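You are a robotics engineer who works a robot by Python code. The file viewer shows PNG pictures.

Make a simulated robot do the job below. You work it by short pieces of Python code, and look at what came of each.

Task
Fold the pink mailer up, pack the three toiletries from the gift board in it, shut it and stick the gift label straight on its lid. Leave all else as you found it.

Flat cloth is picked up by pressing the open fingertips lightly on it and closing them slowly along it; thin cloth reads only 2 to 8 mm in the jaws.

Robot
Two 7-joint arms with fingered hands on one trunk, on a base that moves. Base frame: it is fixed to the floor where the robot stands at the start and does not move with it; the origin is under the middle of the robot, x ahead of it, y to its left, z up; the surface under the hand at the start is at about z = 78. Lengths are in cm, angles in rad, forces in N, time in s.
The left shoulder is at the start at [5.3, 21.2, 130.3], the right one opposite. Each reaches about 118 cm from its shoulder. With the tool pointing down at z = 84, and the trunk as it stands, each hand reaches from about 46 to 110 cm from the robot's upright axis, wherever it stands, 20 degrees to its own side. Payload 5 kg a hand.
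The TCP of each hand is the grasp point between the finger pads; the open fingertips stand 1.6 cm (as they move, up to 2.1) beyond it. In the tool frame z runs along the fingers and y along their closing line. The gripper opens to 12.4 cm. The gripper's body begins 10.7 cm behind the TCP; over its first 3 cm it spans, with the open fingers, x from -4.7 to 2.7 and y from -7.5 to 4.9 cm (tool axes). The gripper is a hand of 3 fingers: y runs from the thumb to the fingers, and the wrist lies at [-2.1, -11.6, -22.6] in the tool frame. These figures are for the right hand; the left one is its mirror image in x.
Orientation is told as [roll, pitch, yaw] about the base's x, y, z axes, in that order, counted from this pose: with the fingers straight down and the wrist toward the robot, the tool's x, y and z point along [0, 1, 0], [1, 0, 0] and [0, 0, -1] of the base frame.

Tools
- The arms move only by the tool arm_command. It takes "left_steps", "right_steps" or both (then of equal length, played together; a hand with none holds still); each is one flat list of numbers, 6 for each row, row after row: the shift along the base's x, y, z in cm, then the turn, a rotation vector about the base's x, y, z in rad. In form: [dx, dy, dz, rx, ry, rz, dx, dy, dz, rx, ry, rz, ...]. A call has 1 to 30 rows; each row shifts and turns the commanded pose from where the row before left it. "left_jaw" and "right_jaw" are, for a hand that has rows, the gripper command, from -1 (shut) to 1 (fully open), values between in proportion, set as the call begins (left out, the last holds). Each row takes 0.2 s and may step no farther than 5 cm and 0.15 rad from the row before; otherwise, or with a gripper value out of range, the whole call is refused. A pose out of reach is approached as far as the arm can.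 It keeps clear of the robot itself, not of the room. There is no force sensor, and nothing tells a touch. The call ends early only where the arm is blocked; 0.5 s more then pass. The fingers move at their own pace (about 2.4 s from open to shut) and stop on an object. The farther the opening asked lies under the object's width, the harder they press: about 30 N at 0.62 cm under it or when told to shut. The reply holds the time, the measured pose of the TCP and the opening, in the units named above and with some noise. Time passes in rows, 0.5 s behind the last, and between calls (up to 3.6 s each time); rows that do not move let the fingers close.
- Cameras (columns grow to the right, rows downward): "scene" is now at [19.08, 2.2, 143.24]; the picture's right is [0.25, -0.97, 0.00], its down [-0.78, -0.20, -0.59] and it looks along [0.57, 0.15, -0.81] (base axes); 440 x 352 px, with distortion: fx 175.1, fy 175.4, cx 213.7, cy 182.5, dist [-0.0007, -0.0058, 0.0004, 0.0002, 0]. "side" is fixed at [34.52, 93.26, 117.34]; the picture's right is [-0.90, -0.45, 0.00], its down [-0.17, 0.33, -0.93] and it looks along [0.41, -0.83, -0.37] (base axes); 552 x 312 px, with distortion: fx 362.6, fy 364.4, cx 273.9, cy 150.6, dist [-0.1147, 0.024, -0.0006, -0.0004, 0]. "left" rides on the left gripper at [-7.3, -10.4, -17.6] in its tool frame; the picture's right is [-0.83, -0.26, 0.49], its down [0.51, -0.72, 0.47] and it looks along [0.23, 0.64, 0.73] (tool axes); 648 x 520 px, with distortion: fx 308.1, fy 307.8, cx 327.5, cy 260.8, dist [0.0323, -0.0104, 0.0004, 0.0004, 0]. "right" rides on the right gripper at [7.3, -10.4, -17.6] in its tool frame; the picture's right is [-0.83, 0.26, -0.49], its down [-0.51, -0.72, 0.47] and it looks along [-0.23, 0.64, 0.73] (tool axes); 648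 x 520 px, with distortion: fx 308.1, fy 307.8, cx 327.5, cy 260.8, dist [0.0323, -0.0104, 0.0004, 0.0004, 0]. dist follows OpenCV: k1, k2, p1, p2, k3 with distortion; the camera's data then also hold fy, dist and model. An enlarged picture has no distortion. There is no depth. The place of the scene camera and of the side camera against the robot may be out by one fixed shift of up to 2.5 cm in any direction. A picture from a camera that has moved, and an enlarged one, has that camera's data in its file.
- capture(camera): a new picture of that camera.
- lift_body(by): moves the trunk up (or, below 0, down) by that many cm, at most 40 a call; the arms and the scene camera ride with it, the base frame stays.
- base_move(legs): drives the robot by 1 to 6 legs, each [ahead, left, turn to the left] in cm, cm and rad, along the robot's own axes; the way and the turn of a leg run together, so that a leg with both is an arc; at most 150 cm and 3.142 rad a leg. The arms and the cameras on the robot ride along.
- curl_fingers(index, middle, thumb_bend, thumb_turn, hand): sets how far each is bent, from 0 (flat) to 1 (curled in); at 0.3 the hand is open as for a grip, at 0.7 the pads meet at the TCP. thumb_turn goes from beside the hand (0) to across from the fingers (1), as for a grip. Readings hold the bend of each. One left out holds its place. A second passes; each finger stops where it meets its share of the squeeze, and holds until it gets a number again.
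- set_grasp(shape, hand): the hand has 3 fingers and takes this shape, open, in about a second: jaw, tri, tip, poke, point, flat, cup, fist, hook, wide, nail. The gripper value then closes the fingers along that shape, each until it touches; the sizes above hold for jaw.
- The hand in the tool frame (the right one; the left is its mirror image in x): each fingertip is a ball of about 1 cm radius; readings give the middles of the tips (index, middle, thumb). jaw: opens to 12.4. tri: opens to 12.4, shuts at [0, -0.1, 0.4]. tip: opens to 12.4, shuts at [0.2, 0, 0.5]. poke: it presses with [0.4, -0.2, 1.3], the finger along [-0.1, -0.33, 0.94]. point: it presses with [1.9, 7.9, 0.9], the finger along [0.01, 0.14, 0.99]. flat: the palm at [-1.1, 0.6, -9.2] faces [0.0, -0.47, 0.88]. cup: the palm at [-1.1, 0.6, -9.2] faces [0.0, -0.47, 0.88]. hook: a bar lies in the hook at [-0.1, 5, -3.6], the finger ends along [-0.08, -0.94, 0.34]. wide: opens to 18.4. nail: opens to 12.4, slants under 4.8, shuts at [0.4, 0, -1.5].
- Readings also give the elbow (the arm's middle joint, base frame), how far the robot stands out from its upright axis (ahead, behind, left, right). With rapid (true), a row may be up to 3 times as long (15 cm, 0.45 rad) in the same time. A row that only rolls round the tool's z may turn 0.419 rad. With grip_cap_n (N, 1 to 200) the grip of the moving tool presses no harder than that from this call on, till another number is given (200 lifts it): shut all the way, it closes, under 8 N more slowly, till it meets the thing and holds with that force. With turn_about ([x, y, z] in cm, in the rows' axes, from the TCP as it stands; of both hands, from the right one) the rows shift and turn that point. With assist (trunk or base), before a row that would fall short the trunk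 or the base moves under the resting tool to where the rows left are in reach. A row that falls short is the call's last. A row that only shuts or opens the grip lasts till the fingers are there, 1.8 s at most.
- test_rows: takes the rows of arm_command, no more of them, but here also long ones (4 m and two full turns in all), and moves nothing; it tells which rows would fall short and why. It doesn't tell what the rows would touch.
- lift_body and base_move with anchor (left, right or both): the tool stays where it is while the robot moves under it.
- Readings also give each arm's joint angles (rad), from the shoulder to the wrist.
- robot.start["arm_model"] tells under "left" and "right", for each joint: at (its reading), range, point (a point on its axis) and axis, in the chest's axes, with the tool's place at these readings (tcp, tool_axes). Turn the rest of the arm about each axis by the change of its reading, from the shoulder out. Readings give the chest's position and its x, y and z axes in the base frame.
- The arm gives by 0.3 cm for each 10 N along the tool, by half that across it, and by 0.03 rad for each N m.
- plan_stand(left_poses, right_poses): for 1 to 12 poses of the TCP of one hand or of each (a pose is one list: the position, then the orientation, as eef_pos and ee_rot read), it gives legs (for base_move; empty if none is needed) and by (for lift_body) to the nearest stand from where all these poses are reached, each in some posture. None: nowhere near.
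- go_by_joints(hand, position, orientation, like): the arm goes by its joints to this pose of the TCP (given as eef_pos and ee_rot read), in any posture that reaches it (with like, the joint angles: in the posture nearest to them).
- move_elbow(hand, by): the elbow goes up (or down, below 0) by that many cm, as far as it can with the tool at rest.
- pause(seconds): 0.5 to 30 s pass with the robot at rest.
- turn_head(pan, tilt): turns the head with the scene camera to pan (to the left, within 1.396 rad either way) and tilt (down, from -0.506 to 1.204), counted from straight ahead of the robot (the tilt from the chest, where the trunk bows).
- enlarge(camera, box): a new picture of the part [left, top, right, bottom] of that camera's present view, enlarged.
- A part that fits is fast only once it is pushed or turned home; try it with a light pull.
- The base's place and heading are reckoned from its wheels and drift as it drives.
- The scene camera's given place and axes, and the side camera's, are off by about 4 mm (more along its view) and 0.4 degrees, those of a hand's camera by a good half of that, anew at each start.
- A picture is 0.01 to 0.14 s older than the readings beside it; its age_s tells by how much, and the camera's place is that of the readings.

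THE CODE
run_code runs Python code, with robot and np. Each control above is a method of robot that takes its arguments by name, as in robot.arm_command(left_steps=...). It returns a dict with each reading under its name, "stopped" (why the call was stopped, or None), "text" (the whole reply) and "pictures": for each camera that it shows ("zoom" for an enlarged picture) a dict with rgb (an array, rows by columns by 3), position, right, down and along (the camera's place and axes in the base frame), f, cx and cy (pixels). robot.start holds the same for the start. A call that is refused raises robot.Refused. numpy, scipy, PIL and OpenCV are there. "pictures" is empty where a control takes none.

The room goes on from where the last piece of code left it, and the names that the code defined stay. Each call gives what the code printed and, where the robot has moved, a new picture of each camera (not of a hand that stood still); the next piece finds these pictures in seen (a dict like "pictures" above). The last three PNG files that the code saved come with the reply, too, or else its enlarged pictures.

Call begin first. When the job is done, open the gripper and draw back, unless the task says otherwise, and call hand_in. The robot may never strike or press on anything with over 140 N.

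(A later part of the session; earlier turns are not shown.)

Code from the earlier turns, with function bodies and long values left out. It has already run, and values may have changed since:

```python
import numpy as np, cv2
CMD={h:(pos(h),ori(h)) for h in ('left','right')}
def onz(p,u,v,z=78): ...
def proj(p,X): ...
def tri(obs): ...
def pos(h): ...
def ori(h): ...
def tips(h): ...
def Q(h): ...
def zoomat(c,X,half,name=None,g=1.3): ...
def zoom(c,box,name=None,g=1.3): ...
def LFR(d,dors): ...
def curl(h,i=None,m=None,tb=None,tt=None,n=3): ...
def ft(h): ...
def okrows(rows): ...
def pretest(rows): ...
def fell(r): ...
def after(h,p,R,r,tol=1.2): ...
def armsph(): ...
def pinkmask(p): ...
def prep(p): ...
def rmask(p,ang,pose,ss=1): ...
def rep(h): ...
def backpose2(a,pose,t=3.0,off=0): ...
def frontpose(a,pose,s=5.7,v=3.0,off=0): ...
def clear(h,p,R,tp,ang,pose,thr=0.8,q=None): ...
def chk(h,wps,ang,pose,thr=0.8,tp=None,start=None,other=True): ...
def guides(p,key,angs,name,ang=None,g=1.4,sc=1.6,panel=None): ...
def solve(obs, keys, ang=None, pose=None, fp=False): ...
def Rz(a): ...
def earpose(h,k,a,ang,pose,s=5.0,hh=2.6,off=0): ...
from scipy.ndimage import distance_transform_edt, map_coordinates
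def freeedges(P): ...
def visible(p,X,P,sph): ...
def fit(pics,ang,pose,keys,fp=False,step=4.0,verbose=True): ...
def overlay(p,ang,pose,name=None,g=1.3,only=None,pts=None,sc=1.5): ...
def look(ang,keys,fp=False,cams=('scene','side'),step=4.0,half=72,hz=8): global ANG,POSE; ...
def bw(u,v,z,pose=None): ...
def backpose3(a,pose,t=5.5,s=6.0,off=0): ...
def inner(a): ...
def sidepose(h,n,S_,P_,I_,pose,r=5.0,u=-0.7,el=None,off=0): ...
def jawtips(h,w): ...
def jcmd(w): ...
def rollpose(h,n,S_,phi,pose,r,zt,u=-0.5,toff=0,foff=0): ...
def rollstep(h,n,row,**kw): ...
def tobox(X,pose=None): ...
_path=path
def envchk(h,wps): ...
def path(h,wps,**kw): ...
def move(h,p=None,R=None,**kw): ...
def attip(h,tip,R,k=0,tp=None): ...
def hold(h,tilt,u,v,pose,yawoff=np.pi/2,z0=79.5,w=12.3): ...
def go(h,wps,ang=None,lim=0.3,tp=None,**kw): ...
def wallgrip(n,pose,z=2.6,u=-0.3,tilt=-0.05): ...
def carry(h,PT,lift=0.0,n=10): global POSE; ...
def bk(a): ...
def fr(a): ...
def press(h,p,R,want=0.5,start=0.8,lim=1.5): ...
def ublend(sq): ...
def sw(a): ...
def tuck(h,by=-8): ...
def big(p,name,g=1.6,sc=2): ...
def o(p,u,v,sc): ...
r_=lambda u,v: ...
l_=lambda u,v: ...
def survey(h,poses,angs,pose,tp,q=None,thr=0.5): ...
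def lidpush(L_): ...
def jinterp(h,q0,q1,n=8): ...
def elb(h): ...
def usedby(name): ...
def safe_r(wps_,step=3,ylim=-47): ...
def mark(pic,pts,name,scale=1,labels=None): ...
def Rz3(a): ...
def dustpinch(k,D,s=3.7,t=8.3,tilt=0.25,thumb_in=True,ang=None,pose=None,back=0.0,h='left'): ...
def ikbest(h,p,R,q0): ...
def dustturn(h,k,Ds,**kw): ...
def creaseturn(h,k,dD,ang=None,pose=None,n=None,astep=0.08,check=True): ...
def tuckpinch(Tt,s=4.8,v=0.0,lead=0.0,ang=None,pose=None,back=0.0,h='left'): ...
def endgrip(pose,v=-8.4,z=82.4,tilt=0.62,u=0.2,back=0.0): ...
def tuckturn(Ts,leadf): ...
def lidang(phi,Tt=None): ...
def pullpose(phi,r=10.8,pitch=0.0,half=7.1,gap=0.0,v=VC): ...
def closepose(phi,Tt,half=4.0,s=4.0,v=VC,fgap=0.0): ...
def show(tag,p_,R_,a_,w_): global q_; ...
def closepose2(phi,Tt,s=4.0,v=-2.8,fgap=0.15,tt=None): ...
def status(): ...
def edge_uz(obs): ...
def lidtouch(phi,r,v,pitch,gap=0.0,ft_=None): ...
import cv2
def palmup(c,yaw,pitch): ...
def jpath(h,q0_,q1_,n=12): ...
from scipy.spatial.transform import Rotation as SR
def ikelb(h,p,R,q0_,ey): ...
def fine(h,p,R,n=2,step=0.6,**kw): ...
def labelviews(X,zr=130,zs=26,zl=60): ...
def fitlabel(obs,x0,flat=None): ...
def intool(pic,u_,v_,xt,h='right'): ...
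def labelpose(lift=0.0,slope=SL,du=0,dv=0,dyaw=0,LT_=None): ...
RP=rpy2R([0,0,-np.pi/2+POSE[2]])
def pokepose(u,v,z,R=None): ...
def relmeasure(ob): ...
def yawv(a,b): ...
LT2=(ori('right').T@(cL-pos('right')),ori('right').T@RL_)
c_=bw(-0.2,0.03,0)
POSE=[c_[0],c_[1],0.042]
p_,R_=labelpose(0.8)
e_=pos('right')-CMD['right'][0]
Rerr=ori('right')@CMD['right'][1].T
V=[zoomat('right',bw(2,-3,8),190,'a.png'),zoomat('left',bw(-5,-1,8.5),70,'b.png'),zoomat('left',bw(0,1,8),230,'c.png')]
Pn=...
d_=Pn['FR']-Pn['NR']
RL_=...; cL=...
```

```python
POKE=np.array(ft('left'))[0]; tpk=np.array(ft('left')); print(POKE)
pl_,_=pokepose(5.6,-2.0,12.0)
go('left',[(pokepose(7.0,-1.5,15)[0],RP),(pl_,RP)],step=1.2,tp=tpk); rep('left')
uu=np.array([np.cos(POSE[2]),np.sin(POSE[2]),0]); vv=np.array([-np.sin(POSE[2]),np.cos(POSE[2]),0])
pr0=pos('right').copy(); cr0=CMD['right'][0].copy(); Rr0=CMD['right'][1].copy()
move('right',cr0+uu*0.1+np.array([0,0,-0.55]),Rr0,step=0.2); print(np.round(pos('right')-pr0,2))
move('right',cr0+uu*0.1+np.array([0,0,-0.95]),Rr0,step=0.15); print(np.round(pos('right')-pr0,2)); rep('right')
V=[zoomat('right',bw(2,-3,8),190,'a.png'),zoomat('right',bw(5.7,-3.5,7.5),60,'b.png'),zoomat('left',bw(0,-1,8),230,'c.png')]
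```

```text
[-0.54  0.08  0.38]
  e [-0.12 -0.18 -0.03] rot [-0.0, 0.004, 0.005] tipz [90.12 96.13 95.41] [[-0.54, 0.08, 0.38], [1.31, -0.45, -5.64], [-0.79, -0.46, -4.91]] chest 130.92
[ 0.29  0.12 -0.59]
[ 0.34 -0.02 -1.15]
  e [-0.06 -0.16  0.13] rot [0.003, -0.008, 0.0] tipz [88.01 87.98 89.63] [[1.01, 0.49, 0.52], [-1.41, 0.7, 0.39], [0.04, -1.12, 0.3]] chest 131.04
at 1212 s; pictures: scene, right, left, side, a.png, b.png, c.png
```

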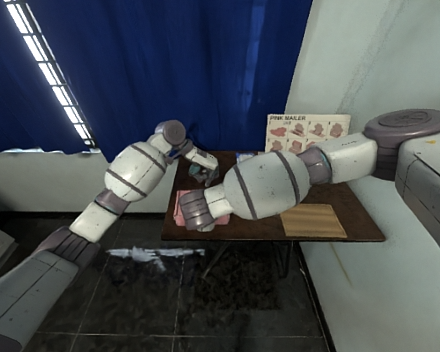

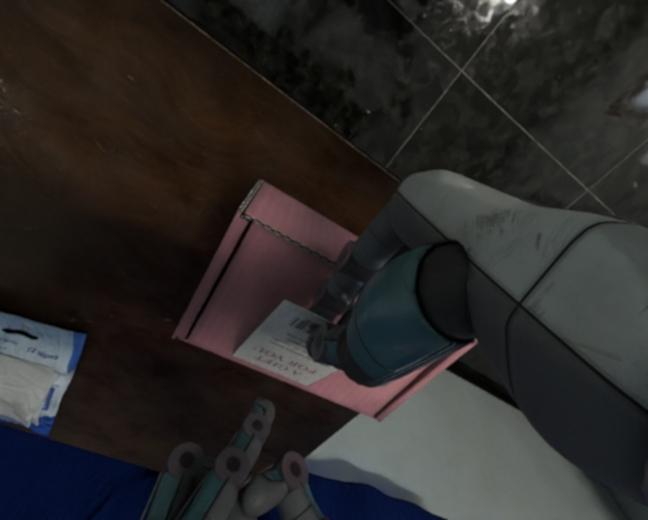

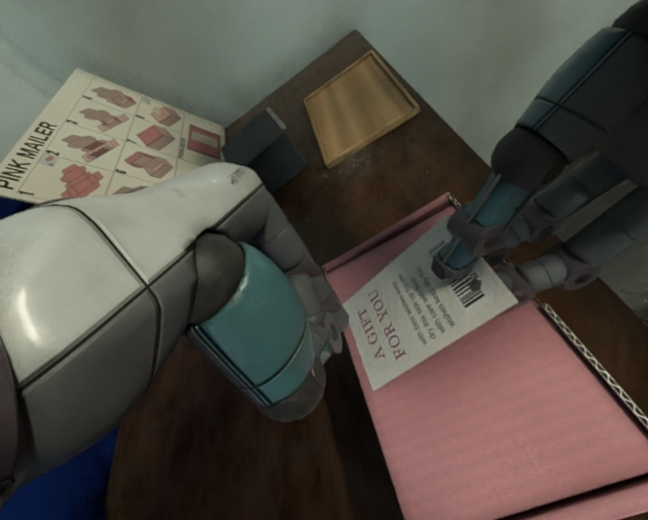

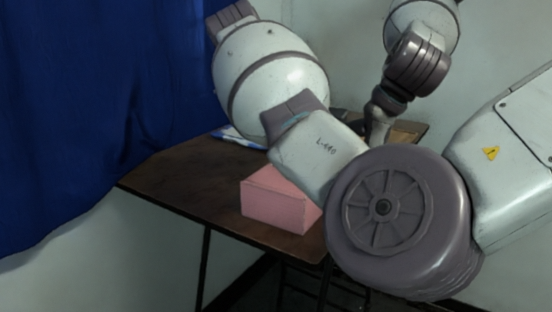

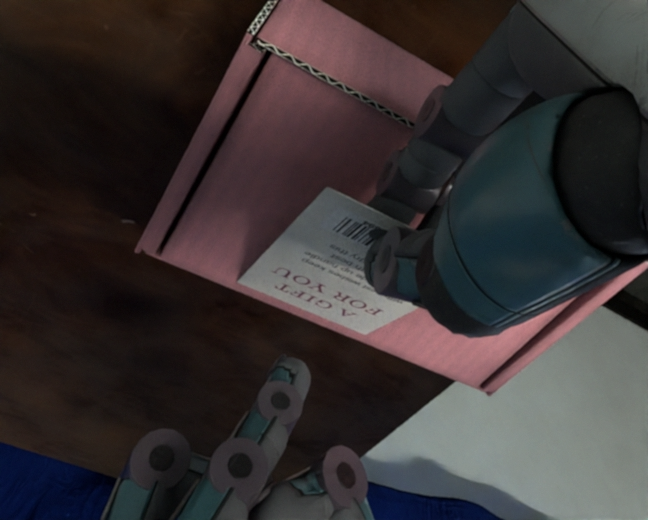

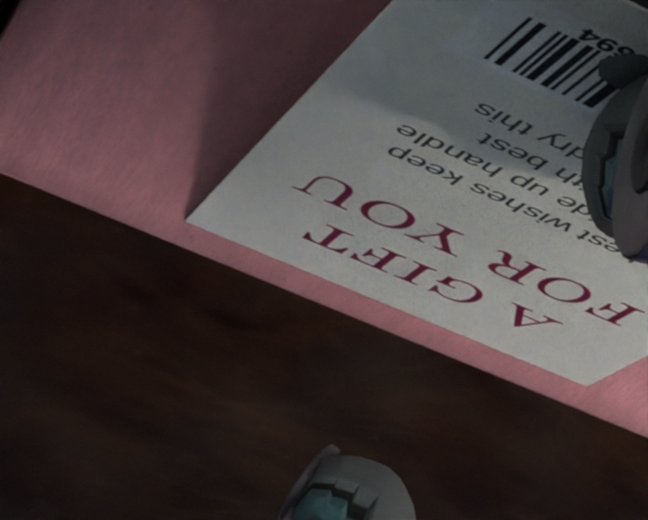

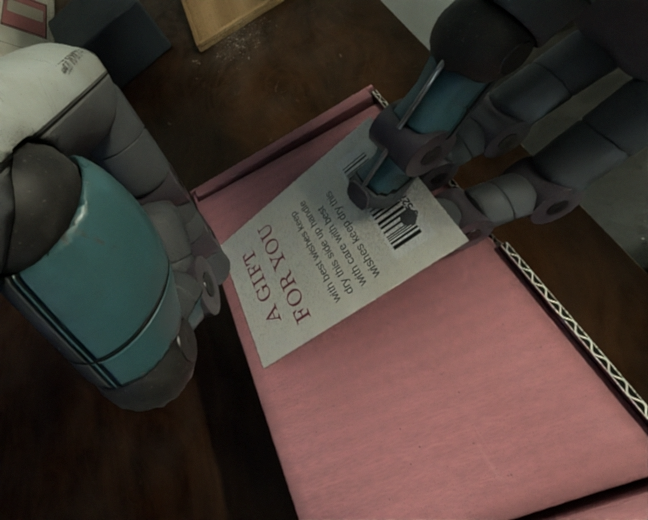

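```python
Pn=relmeasure({'bBR':[(V[2],190,193),(V[0],134,251)],'FL':[(V[2],264,368),(V[1],587,386)],'FR':[(V[2],221,245),(V[1],185,220)]})
print('label far edge yaw',round(yawv(Pn['FL'],Pn['FR']),4))
for nm,(u_,v_) in {'edge a':(0,174),'edge b':(648,437),'FR':(185,220),'FL':(587,386)}.items(): print(nm,np.round(tobox(onz(V[1],u_,v_,85.5)),2))
eL=pos('left')-CMD['left'][0]
for z_ in (10.0,9.2,8.9,8.7):
    pl_,_=pokepose(5.35,-2.0,z_); move('left',pl_-eL*np.array([1,1,0]),RP,step=0.3); rep('left'); print(np.round(tobox(np.array(tips('left'))[0]),2))
V=[zoomat('right',bw(2,-3,8),190,'a.png'),zoomat('right',bw(5.7,-2.5,8),60,'b.png'),zoomat('left',bw(0,-1,8),230,'c.png')]
```

```text
bBR [73.08 -4.4  85.35] [0.13, 0.13] [  6.97 -10.86   7.2 ]
FL [71.59  8.19 85.51] [0.12, 0.12] [6.01 1.78 7.36]
FR [71.9   0.63 85.54] [0.1, 0.1] [ 6.   -5.79  7.39]
label far edge yaw 0.0408
edge a [ 6.82 -8.74  7.35]
edge b [6.76 3.36 7.35]
FR [ 6.17 -5.83  7.35]
FL [6.16 1.74 7.35]
  e [-0.12 -0.12 -0.1 ] rot [-0.0, 0.004, 0.005] tipz [88.05 94.06 93.34] [[-0.54, 0.08, 0.38], [1.31, -0.45, -5.64], [-0.79, -0.46, -4.91]] chest 131.04
[ 5.4 -2.   9.9]
  e [-0.14 -0.13 -0.03] rot [-0.0, 0.004, 0.005] tipz [87.32 93.33 92.61] [[-0.54, 0.08, 0.38], [1.31, -0.45, -5.64], [-0.79, -0.46, -4.91]] chest 131.04
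[ 5.38 -2.01  9.17]
  e [-0.15 -0.2   0.12] rot [-0.0, 0.004, 0.005] tipz [87.17 93.18 92.46] [[-0.54, 0.08, 0.38], [1.31, -0.45, -5.64], [-0.79, -0.46, -4.91]] chest 131.04
[ 5.37 -2.08  9.02]
err left [-0.15 -0.21  0.31]
  e [-0.15 -0.21  0.31] rot [-0.002, 0.004, 0.005] tipz [87.13 93.17 92.55] [[-0.37, 0.02, 0.41], [1.31, -0.45, -5.64], [-0.8, -0.52, -5.01]] chest 131.05
[ 5.54 -2.03  8.98]
at 1216 s; pictures: scene, left, side, a.png, b.png, c.png
```

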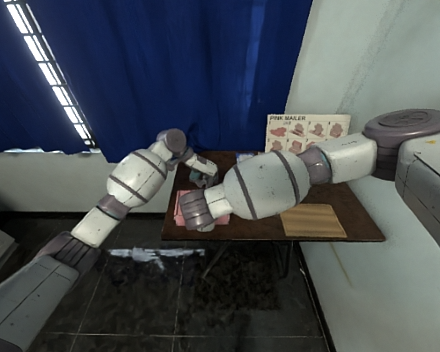

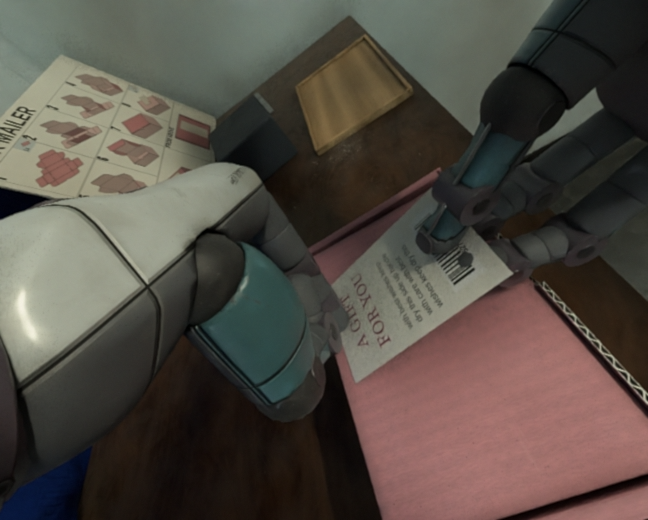

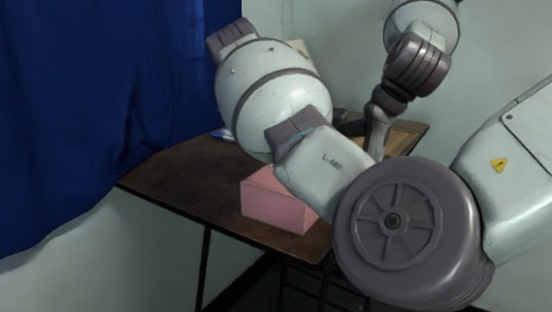

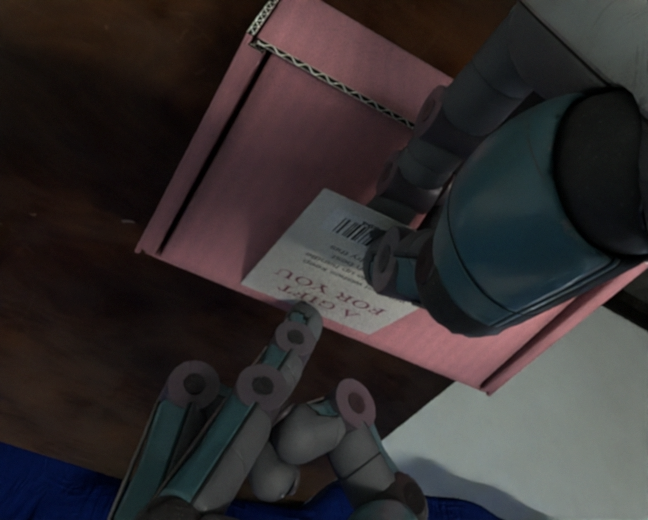

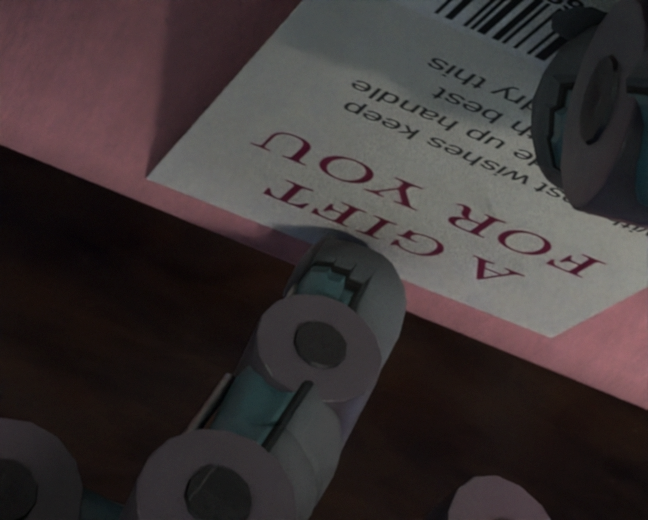

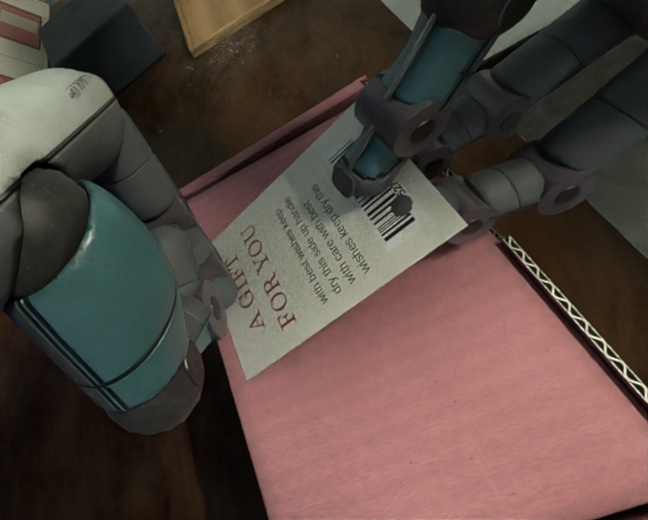

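```python
curl('right',None,None,0.56,None,2); rep('right'); rep('left')
V=[zoomat('right',bw(2,-3,8),190,'a.png'),zoomat('right',bw(5.7,-2.5,8),60,'b.png'),zoomat('left',bw(0,-1,8),230,'c.png')]
```

```text
e [-0.09 -0.18  0.14] rot [0.003, -0.008, 0.0] tipz [88.02 87.96 91.66] [[1.01, 0.49, 0.52], [-1.48, 0.78, 0.3], [-0.24, -3.35, 0.43]] chest 131.04
  e [-0.18 -0.36  0.2 ] rot [-0.002, 0.004, 0.005] tipz [87.01 93.06 92.45] [[-0.33, 0.2, 0.42], [1.31, -0.45, -5.64], [-0.89, -0.35, -5.02]] chest 131.04
at 1219 s; pictures: scene, right, side, a.png, b.png, c.png
```

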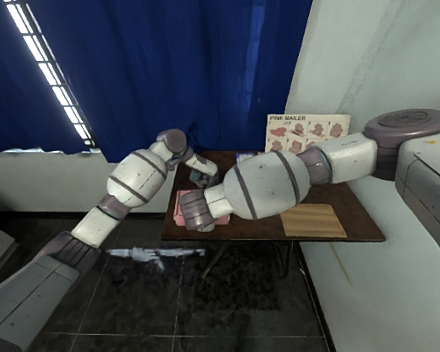

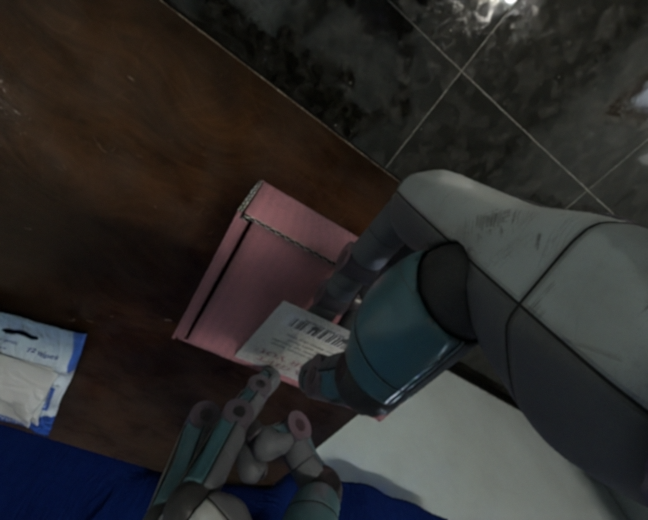

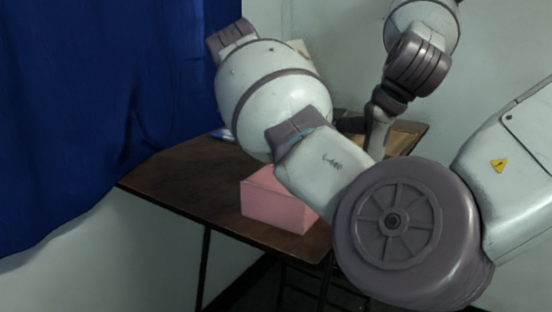

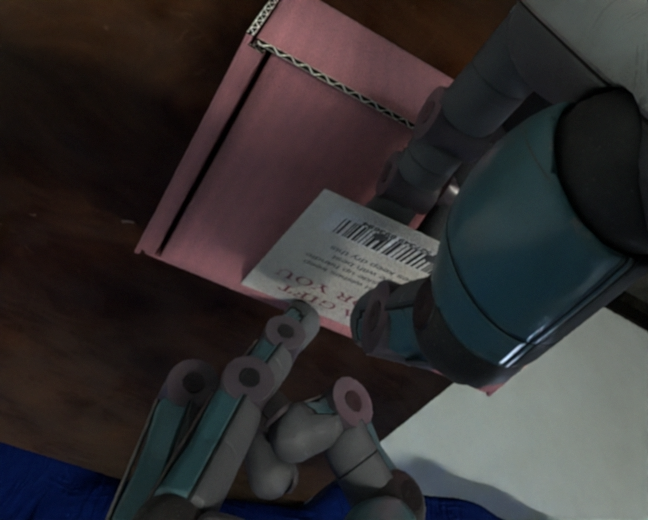

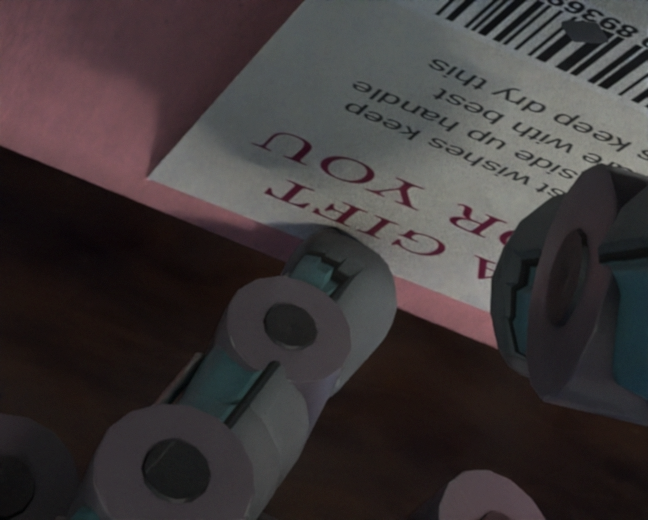

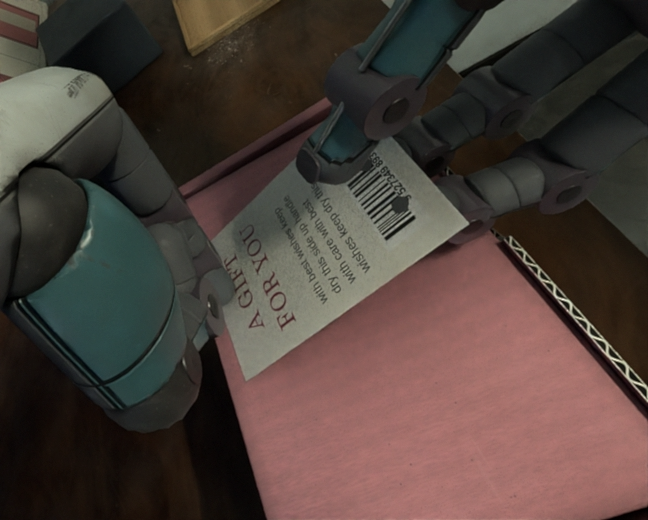

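```python
def subedge(pic,p0_,p1_,hw=5,n=40):
    g=pic['rgb'].astype(float); g=g[...,1]
    p0_=np.array(p0_,float); p1_=np.array(p1_,float); d=(p1_-p0_)/np.linalg.norm(p1_-p0_); nn=np.array([-d[1],d[0]])
    ts=np.linspace(-hw,hw,int(8*hw)+1); out=[]
    for a_ in np.linspace(0,1,n):
        c=p0_+(p1_-p0_)*a_; pts=c+ts[:,None]*nn
        pr=map_coordinates(cv2.GaussianBlur(g,(0,0),1.0),[pts[:,1],pts[:,0]],order=1,mode='nearest'); gr=np.abs(np.gradient(pr))
        i=np.argmax(gr); lo,hi=max(0,i-5),min(len(ts),i+6); out.append(c+nn*(ts[lo:hi]@gr[lo:hi])/gr[lo:hi].sum())
    return np.array(out)
def edgeline(pic,segs,z=85.5,along='v'):
    pts=np.vstack([subedge(pic,a_,b_) for a_,b_ in segs]); X=np.array([tobox(onz(pic,u_,v_,z)) for u_,v_ in pts])
    a_,b_=(X[:,1],X[:,0]) if along=='v' else (X[:,0],X[:,1])
    for _ in range(3):
        co=np.polyfit(a_,b_,1); r_5=b_-np.polyval(co,a_); k_=np.abs(r_5)<max(2*r_5.std(),0.01); a_,b_=a_[k_],b_[k_]
    return round(float(np.degrees(-co[0] if along=='v' else co[0])),2),round(float(np.polyval(co,-2 if along=='v' else 0)),2),round(float(r_5.std()),3)
print('label far edge',edgeline(V[1],[((156,182),(290,233)),((402,277),(484,309))]))
print('lid back edge',edgeline(V[1],[((4,148),(270,256)),((400,308),(490,344)),((560,404),(640,421))][:2]))
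```

```text
label far edge (1.54, 6.09, 0.004)
lid back edge (0.05, 6.78, 0.004)
at 1219 s; pictures: none, as the robot has not moved
```

```python
rep('left'); rep('right')
print(tobox(pos('left')), tobox(pos('right')), CMD['left'][0], CMD['right'][0])
print([tobox(t) for t in tips('right')], [tobox(t) for t in tips('left')])
a=zoomat('right',bw(2,-2,9),150,'a.png')
b=zoomat('left',bw(2,-2,9),150,'b.png')
c=zoomat('scene',bw(2,-2,9),40,'c.png')
```

```text
  e [-0.18 -0.36  0.2 ] rot [-0.002, 0.004, 0.005] tipz [87.01 93.06 92.45] [[-0.33, 0.2, 0.42], [1.31, -0.45, -5.64], [-0.89, -0.35, -5.02]] chest 131.04
  e [-0.09 -0.18  0.14] rot [0.003, -0.008, 0.0] tipz [88.02 87.96 91.66] [[1.01, 0.49, 0.52], [-1.48, 0.78, 0.3], [-0.24, -3.35, 0.43]] chest 131.04
[ 5.87 -2.16  9.28] [-3.81 -1.94 10.57] [71.8   4.61 87.23] [62.02  4.23 88.58]
[array([-3.55, -2.93,  9.87]), array([-3.79, -0.43,  9.81]), array([-2.12, -1.9 , 13.51])] [array([ 5.54, -2.36,  8.86]), array([ 7.2 , -1.68, 14.91]), array([ 5.  , -1.81, 14.3 ])]
at 1219 s; pictures: a.png, b.png, c.png
```

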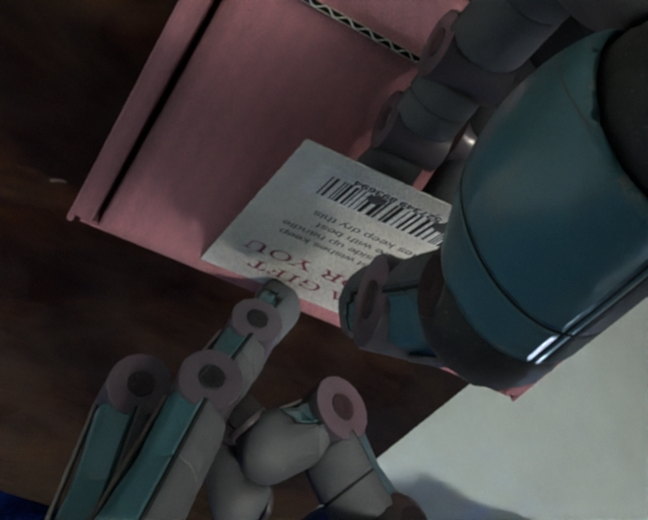

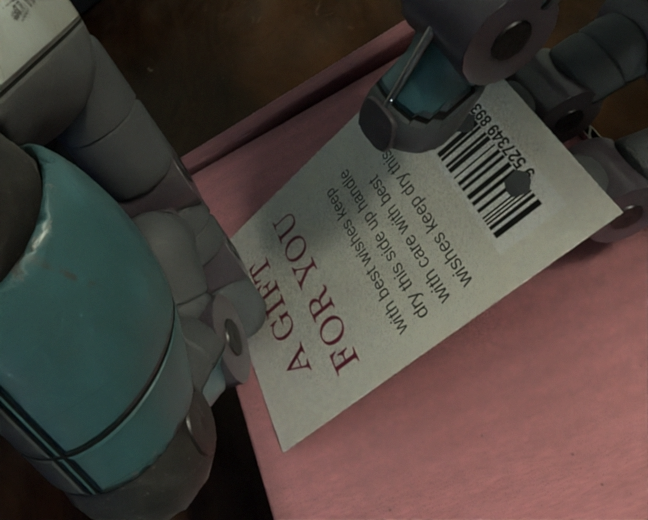

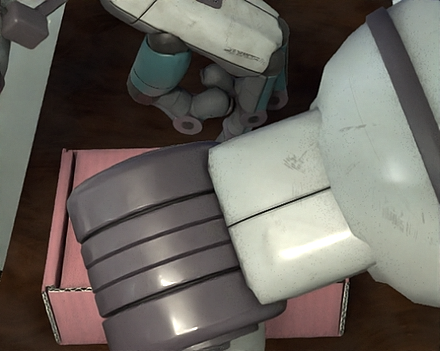

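```python
p_,R_=CMD['right']
_path('right',[(p_+0.28*vv,R_)],step=0.15)
rep('right')
b=zoomat('right',bw(5.7,-2.5,8),60,'b.png')
a=zoomat('left',bw(2,-2,9),150,'a.png')
for nm,X_ in [('c1',bw(6.05,-5.7,7.4)),('c2',bw(6.05,1.9,7.4)),('lid',bw(6.7,-8,7.3))]: print(nm,proj(b,X_))
```

```text
err right [-0.13 -0.08  0.37]
  e [-0.13 -0.08  0.37] rot [0.003, -0.008, 0.0] tipz [88.25 88.19 91.89] [[1.01, 0.49, 0.52], [-1.48, 0.78, 0.3], [-0.24, -3.35, 0.43]] chest 131.04
c1 [144.42 170.5 ]
c2 [554.27 340.61]
lid [ -4.67 134.03]
at 1219 s; pictures: scene, right, side, b.png, a.png
```

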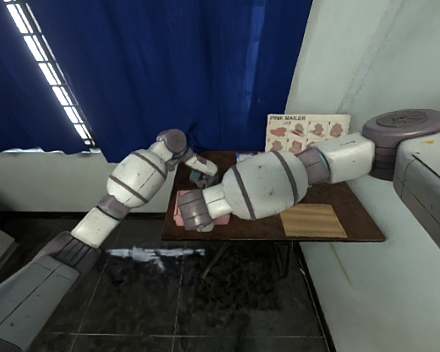

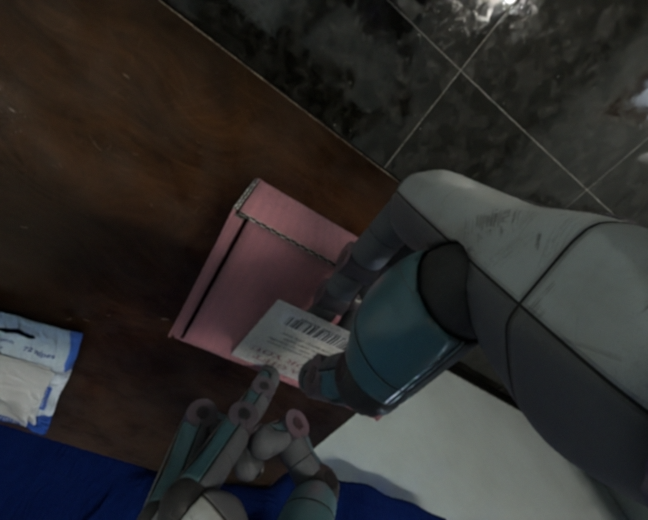

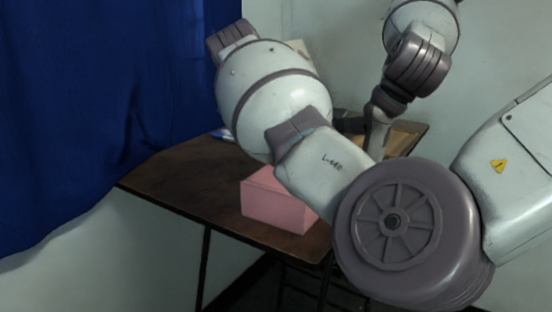

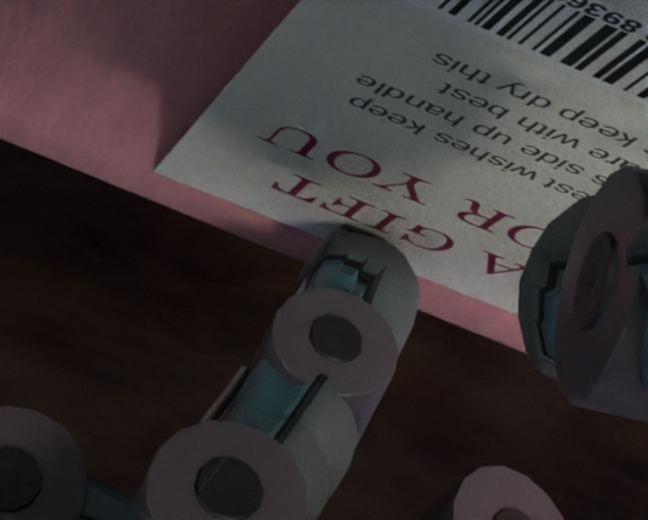

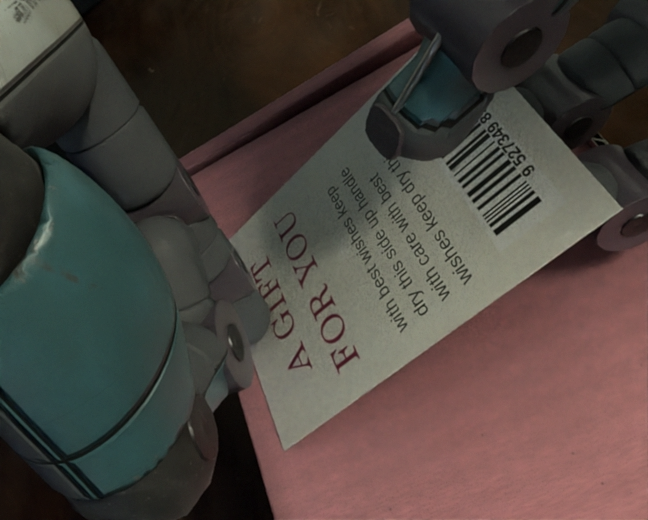

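```python
print('label',edgeline(b,[((163,174),(315,235)),((425,281),(510,314))],85.5))
print('lid',edgeline(b,[((5,142),(295,261)),((425,315),(515,349))],85.4))
print('label side',edgeline(a,[((290,444),(610,218))],86.5,'u'))
rep('left');rep('right')
print([tobox(t) for t in tips('right')], [tobox(t) for t in tips('left')])
```

```text
label (1.58, 5.94, 0.004)
lid (0.11, 6.79, 0.004)
label side (10.04, 1.4, 0.004)
  e [-0.13 -0.16  0.09] rot [-0.002, 0.004, 0.007] tipz [86.9  92.95 92.39] [[-0.47, -0.02, 0.42], [1.31, -0.45, -5.64], [-0.73, -0.45, -5.07]] chest 131.04
  e [-0.13 -0.08  0.37] rot [0.003, -0.008, 0.0] tipz [88.25 88.19 91.89] [[1.01, 0.49, 0.52], [-1.48, 0.78, 0.3], [-0.24, -3.35, 0.43]] chest 131.04
[array([-3.58, -2.55, 10.1 ]), array([-3.82, -0.05, 10.04]), array([-2.16, -1.52, 13.74])] [array([ 5.46, -1.94,  8.75]), array([ 7.26, -1.47, 14.8 ]), array([ 5.22, -1.5 , 14.24])]
at 1219 s; pictures: none, as the robot has not moved
```

```python
pl_,Rl_=CMD['left']
_path('left',[(pl_+np.array([0,0,-0.08]),Rl_)],step=0.1)
p_,R_=CMD['right']
_path('right',[(p_-1.5*uu-0.2*vv,R_)],step=0.25)
rep('right');rep('left')
b=zoomat('right',bw(2,-2,9),150,'b.png')
a=zoomat('left',bw(2,-2,9),150,'a.png')
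```

```text
err right [-0.08  0.01  0.41]
  e [-0.08  0.01  0.41] rot [0.003, -0.008, 0.0] tipz [88.29 88.23 91.93] [[1.01, 0.49, 0.52], [-1.48, 0.78, 0.3], [-0.24, -3.35, 0.43]] chest 131.04
  e [-0.17 -0.08  0.24] rot [-0.002, 0.004, 0.007] tipz [86.92 93.02 92.46] [[-0.52, -0.04, 0.47], [1.31, -0.45, -5.64], [-0.73, -0.45, -5.07]] chest 131.04
at 1222 s; pictures: scene, right, side, b.png, a.png
```

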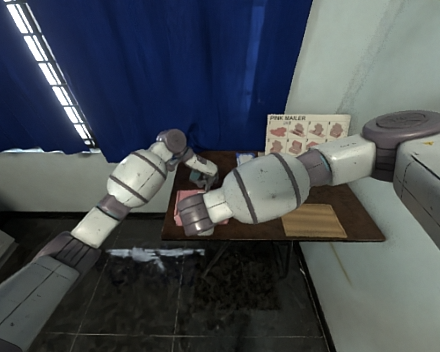

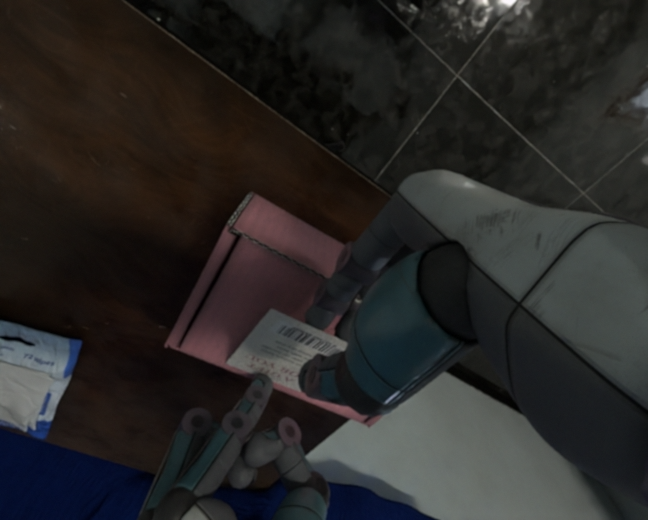

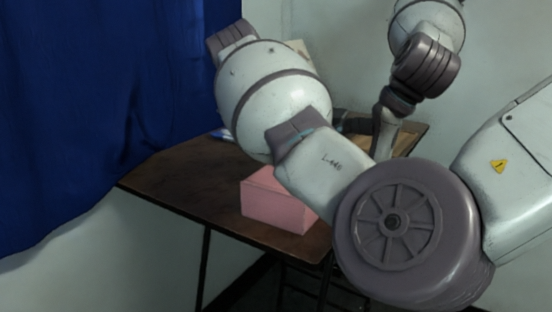

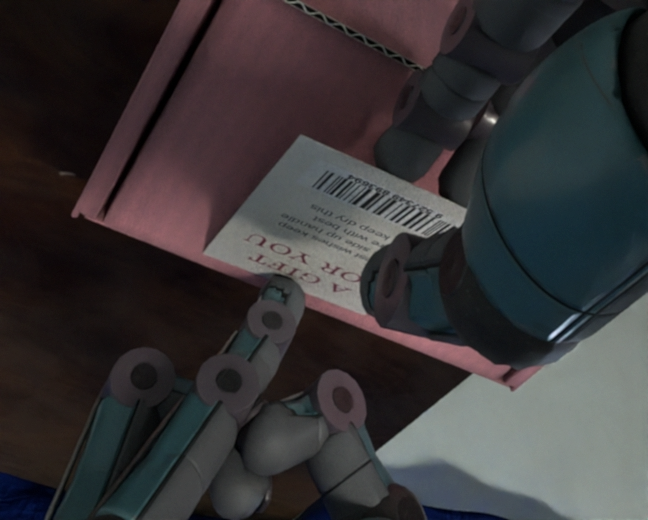

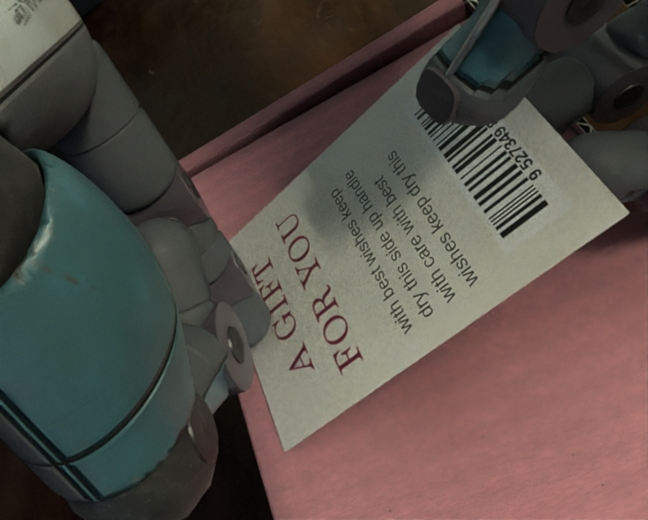

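```python
pl_,Rl_=CMD['left']
_path('left',[(pl_+np.array([0,0,-0.12]),Rl_)],step=0.1)
p_,R_=CMD['right']
_path('right',[(p_-1.3*uu,R_)],step=0.13)
rep('right');rep('left')
b=zoomat('right',bw(2,-2,9),150,'b.png')
a=zoomat('left',bw(2,-2,9),150,'a.png')
```

```text
err left [-0.18 -0.09  0.38]
  e [-0.24  0.13  0.28] rot [0.003, -0.008, 0.0] tipz [88.16 88.1  91.8 ] [[1.01, 0.49, 0.52], [-1.48, 0.78, 0.3], [-0.24, -3.35, 0.43]] chest 131.04
  e [-0.06 -0.08  0.09] rot [-0.001, 0.008, 0.004] tipz [86.71 92.75 92.16] [[-0.36, 0.19, 0.41], [1.31, -0.45, -5.64], [-0.83, -0.4, -5.03]] chest 131.04
at 1225 s; pictures: scene, right, side, b.png, a.png
```

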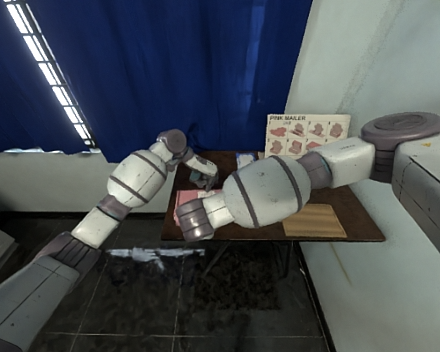

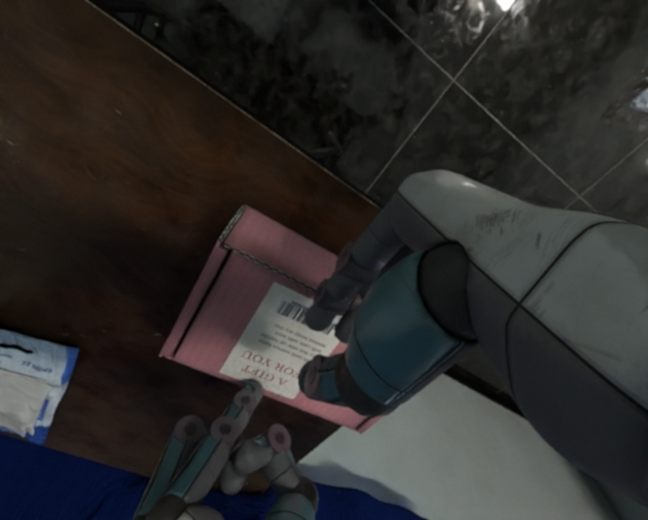

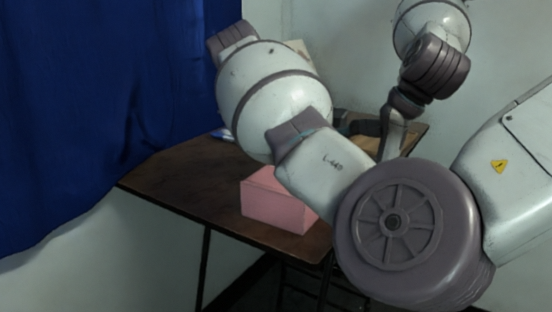

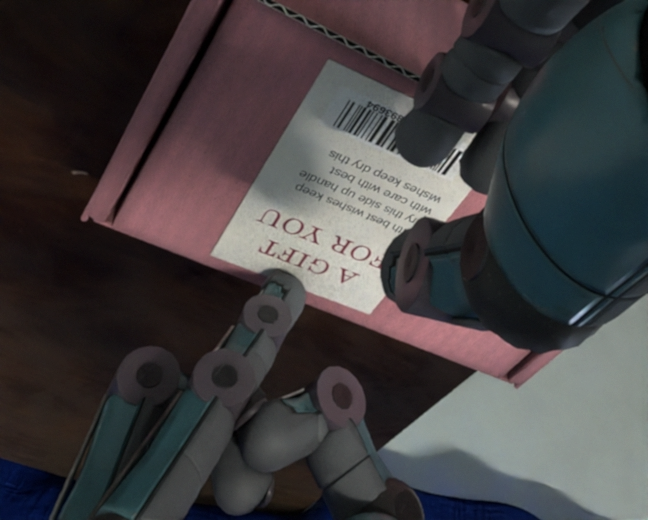

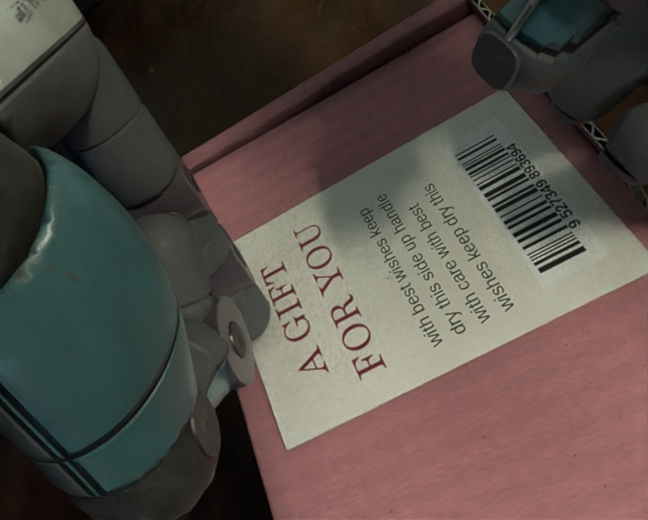

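```python
print('label far',edgeline(b,[((216,256),(262,272)),((310,292),(365,312))],85.5))
print('lid back',edgeline(b,[((120,228),(255,284)),((310,306),(500,378))],85.4))
print('label side',edgeline(b,[((215,248),(325,66))],85.5,'u'))
print('label side L',edgeline(a,[((295,446),(640,276))],85.5,'u'), edgeline(a,[((240,238),(495,94))],85.5,'u'))
print('label far L',edgeline(a,[((260,372),(285,442))],85.5),'lid back L',edgeline(a,[((242,410),(272,512))],85.4))
p_,R_=CMD['right']
print(elb('right'))
_path('right',[(p_+np.array([0,0,4])-1.0*uu,R_)],step=1)
rep('right');print(elb('right'))
b=zoomat('right',bw(2,-2,9),150,'b.png')
```

```text
label far (1.79, 6.03, 0.01)
lid back (0.14, 6.95, 0.01)
label side (2.02, -5.83, 0.005)
label side L (1.01, 1.88, 0.004) (0.15, -5.66, 0.005)
label far L (1.57, 5.79, 0.004) lid back L (-0.12, 6.71, 0.005)
[ 50.1  -35.82 123.33]
  e [-0.02  0.06  0.3 ] rot [0.003, -0.008, 0.001] tipz [92.18 92.12 95.82] [[1.01, 0.49, 0.52], [-1.48, 0.78, 0.3], [-0.24, -3.35, 0.43]] chest 131.05
[ 50.2  -36.29 125.44]
at 1226 s; pictures: scene, right, side, b.png
```

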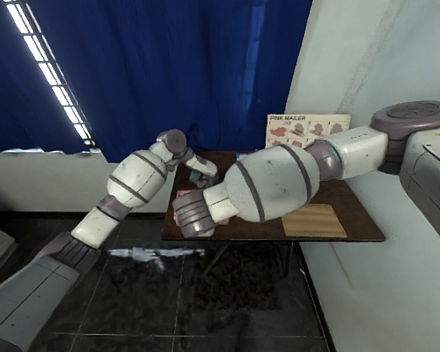

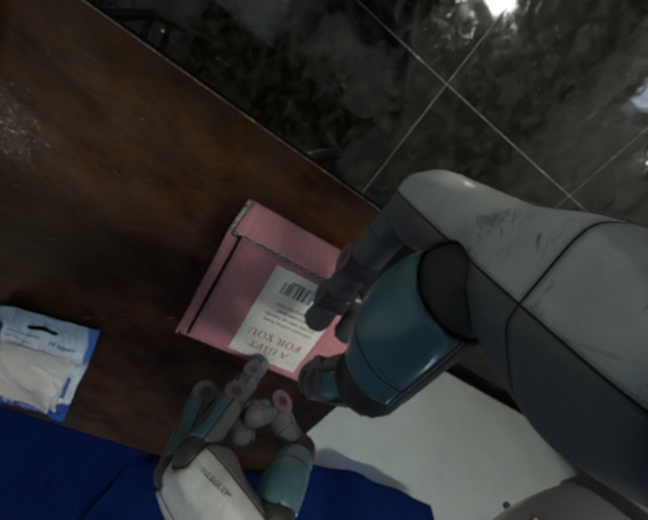

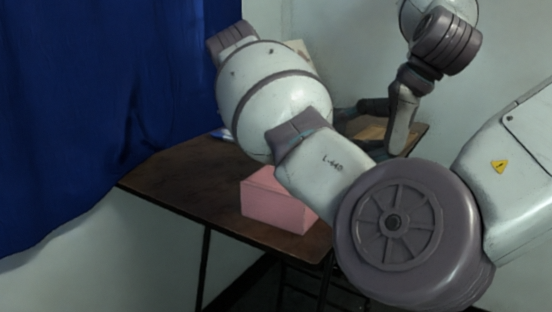

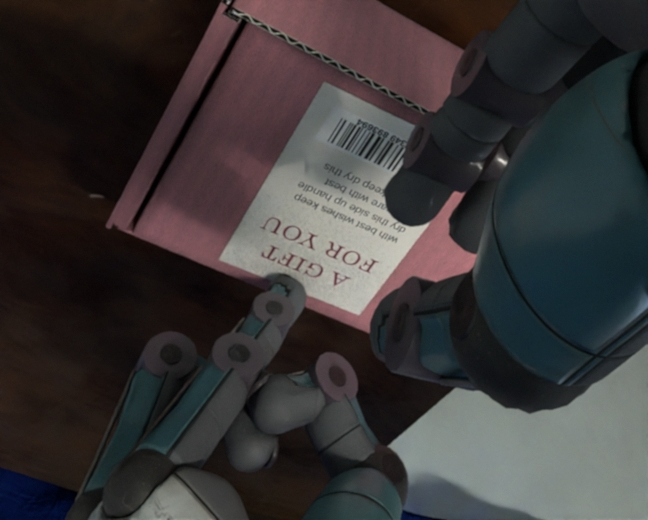

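```python
print(np.round(CMD['right'][1],2), np.round(RP,2), POKE, Q('right'), Q('left'))
print(robot.start['arm_model']['right'])
print(elb('left'))
print({k:v for k,v in robot.start.items() if k not in ('pictures','text','arm_model')})
```

```text
[[ 0.01 -0.39  0.92]
 [-1.    0.04  0.03]
 [-0.05 -0.92 -0.39]] [[ 1.    0.05  0.  ]
 [ 0.05 -1.    0.  ]
 [ 0.    0.   -1.  ]] [-0.54  0.08  0.38] [ 1.85  0.4  -1.94  2.19  0.74 -1.42 -1.18] [ 1.08  0.4  -0.65  1.52  1.24 -1.48 -0.86]
{'at': [0.85067, 0.20944, -0.07522, 2.17381, 0.21276, -1.98933, 0.19687], 'range': [[-1.15192, 2.96706], [-0.40143, 2.56563], [-2.56563, 2.56563], [0.03491, 2.51327], [-2.86234, 2.86234], [-2.00713, 2.00713], [-3.00197, 3.00197]], 'point': [[2.0, -12.8, 0.0], [2.0, -21.17, 0.0], [12.55, -24.16, -9.26], [39.58, -30.86, -28.2], [45.02, -28.8, -14.83], [49.05, -23.44, 14.44], [53.7, -23.44, 11.51]], 'axis': [[0.0, -1.0, 0.0], [-0.6594, 0.0, -0.7518], [0.7353, -0.2079, -0.645], [-0.1063, -0.9754, 0.1932], [0.1342, 0.1785, 0.9748], [0.1041, -0.9807, 0.1653], [0.8459, -0.0001, -0.5334]], 'slides': [False, False, False, False, False, False, False], 'tcp': [67.87, -21.31, -2.54], 'tool_axes': [[0.0003, 1.0, 0.0003], [0.935, -0.0004, 0.3546], [0.3546, 0.0001, -0.935]]}
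[36.41 38.22 98.46]
{'stopped': None, 't': 0.0, 'left_eef_pos': [62.65, 29.07, 102.57], 'left_ee_rot': [0.0, 0.001, 0.001], 'left_gripper_width': 12.35, 'left_shape': 'jaw', 'left_bend': [0.3, 0.3, 0.3, 0.97], 'left_fingertips': [[-0.9, 7.05, 0.35], [1.62, 7.08, 0.49], [-0.05, -7.21, 0.21]], 'left_joint angles': [0.768, 0.735, -0.194, 2.229, 0.646, -1.728, 0.559], 'left_elbow': [22.8, 52.84, 98.7], 'right_eef_pos': [65.92, -21.33, 104.6], 'right_ee_rot': [-0.001, -0.001, -0.001], 'right_gripper_width': 12.33, 'right_shape': 'jaw', 'right_bend': [0.3, 0.3, 0.3, 0.97], 'right_fingertips': [[0.84, 7.07, 0.5], [-1.65, 7.26, 0.47], [-0.01, -7.21, 0.2]], 'right_joint angles': [0.85, 0.209, -0.075, 2.175, 0.213, -1.99, 0.197], 'right_elbow': [30.32, -30.83, 90.61], 'trunk travel left (down, up)': [-49.1, 7.2], 'robot x, y, heading': [-0.06, 0.21, -0.0], 'stands out': [75.6, 26.0, 62.2, 37.9], 'chest position': [3.37, 0.11, 131.06], 'chest axes': [[0.9349, 0.0, -0.355], [0.0, 1.0, 0.0], [0.355, 0.0, 0.9349]], 'head pan, tilt': [0.251, 0.944]}
at 1226 s; pictures: none, as the robot has not moved
```

```python
p_,R_=CMD['right']
print(p_)
safe_r([(p_+np.array([-1,-4,5]),R_),(p_+np.array([-1,-10,7]),R_),(p_+np.array([-1,-17,8]),R_)],step=2)
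rep('left')
```

```text
[58.22  4.15 92.58]
[57.1  0.  97.8] elb [ 48.6 -41.  129.1] [ 1.93  0.5  -1.91  2.31  0.81 -1.44 -1.2 ]
[57.1 -5.8 99.8] elb [ 45.3 -47.4 131.1] [ 1.98  0.65 -1.93  2.39  0.82 -1.4  -1.26]
elbow [ 44.18 -48.61 125.8 ] [ 1.83  0.69 -1.78  2.39  0.79 -1.49 -1.35]
[ 57.1 -13.  100.8] elb [ 38.2 -55.8 127.1] [ 1.86  0.88 -1.78  2.45  0.79 -1.41 -1.47]
  e [-0.16 -0.17  0.16] rot [-0.0, 0.006, 0.002] tipz [86.79 92.82 92.21] [[-0.55, 0.13, 0.4], [1.31, -0.45, -5.64], [-0.8, -0.47, -5.02]] chest 131.1
at 1231 s; pictures: scene, right, side
```

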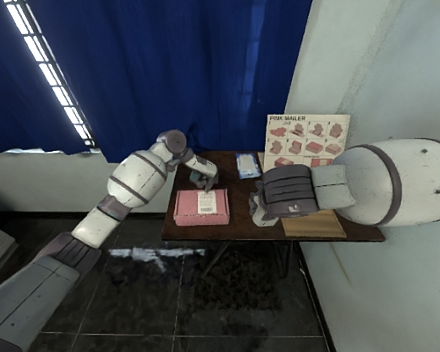

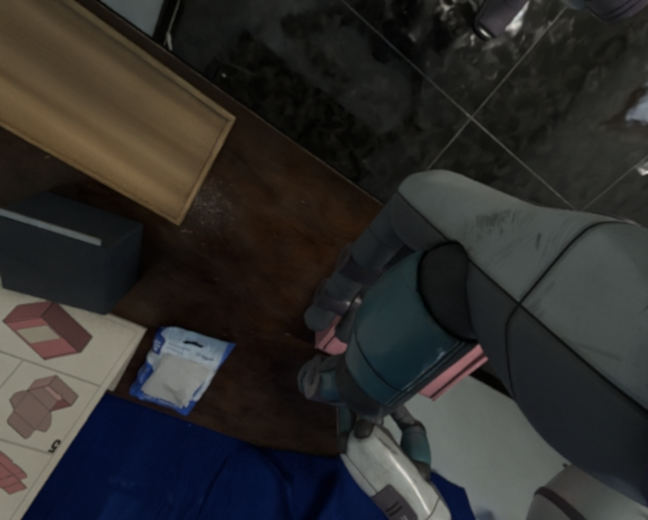

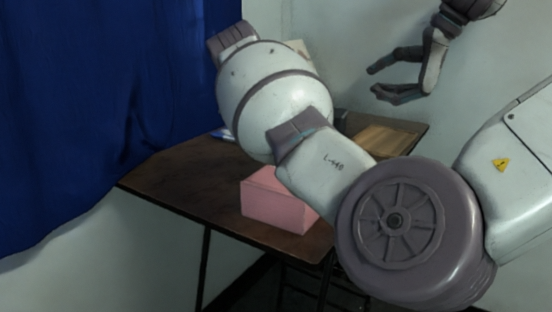

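```python
a=zoomat('scene',bw(0,0,7),40,'a.png')
b=zoom('scene',[258,108,358,188],'b.png',1.0)
c=zoomat('left',bw(0,-2,7.4),170,'c.png')
```

```text
at 1231 s; pictures: a.png, b.png, c.png
```

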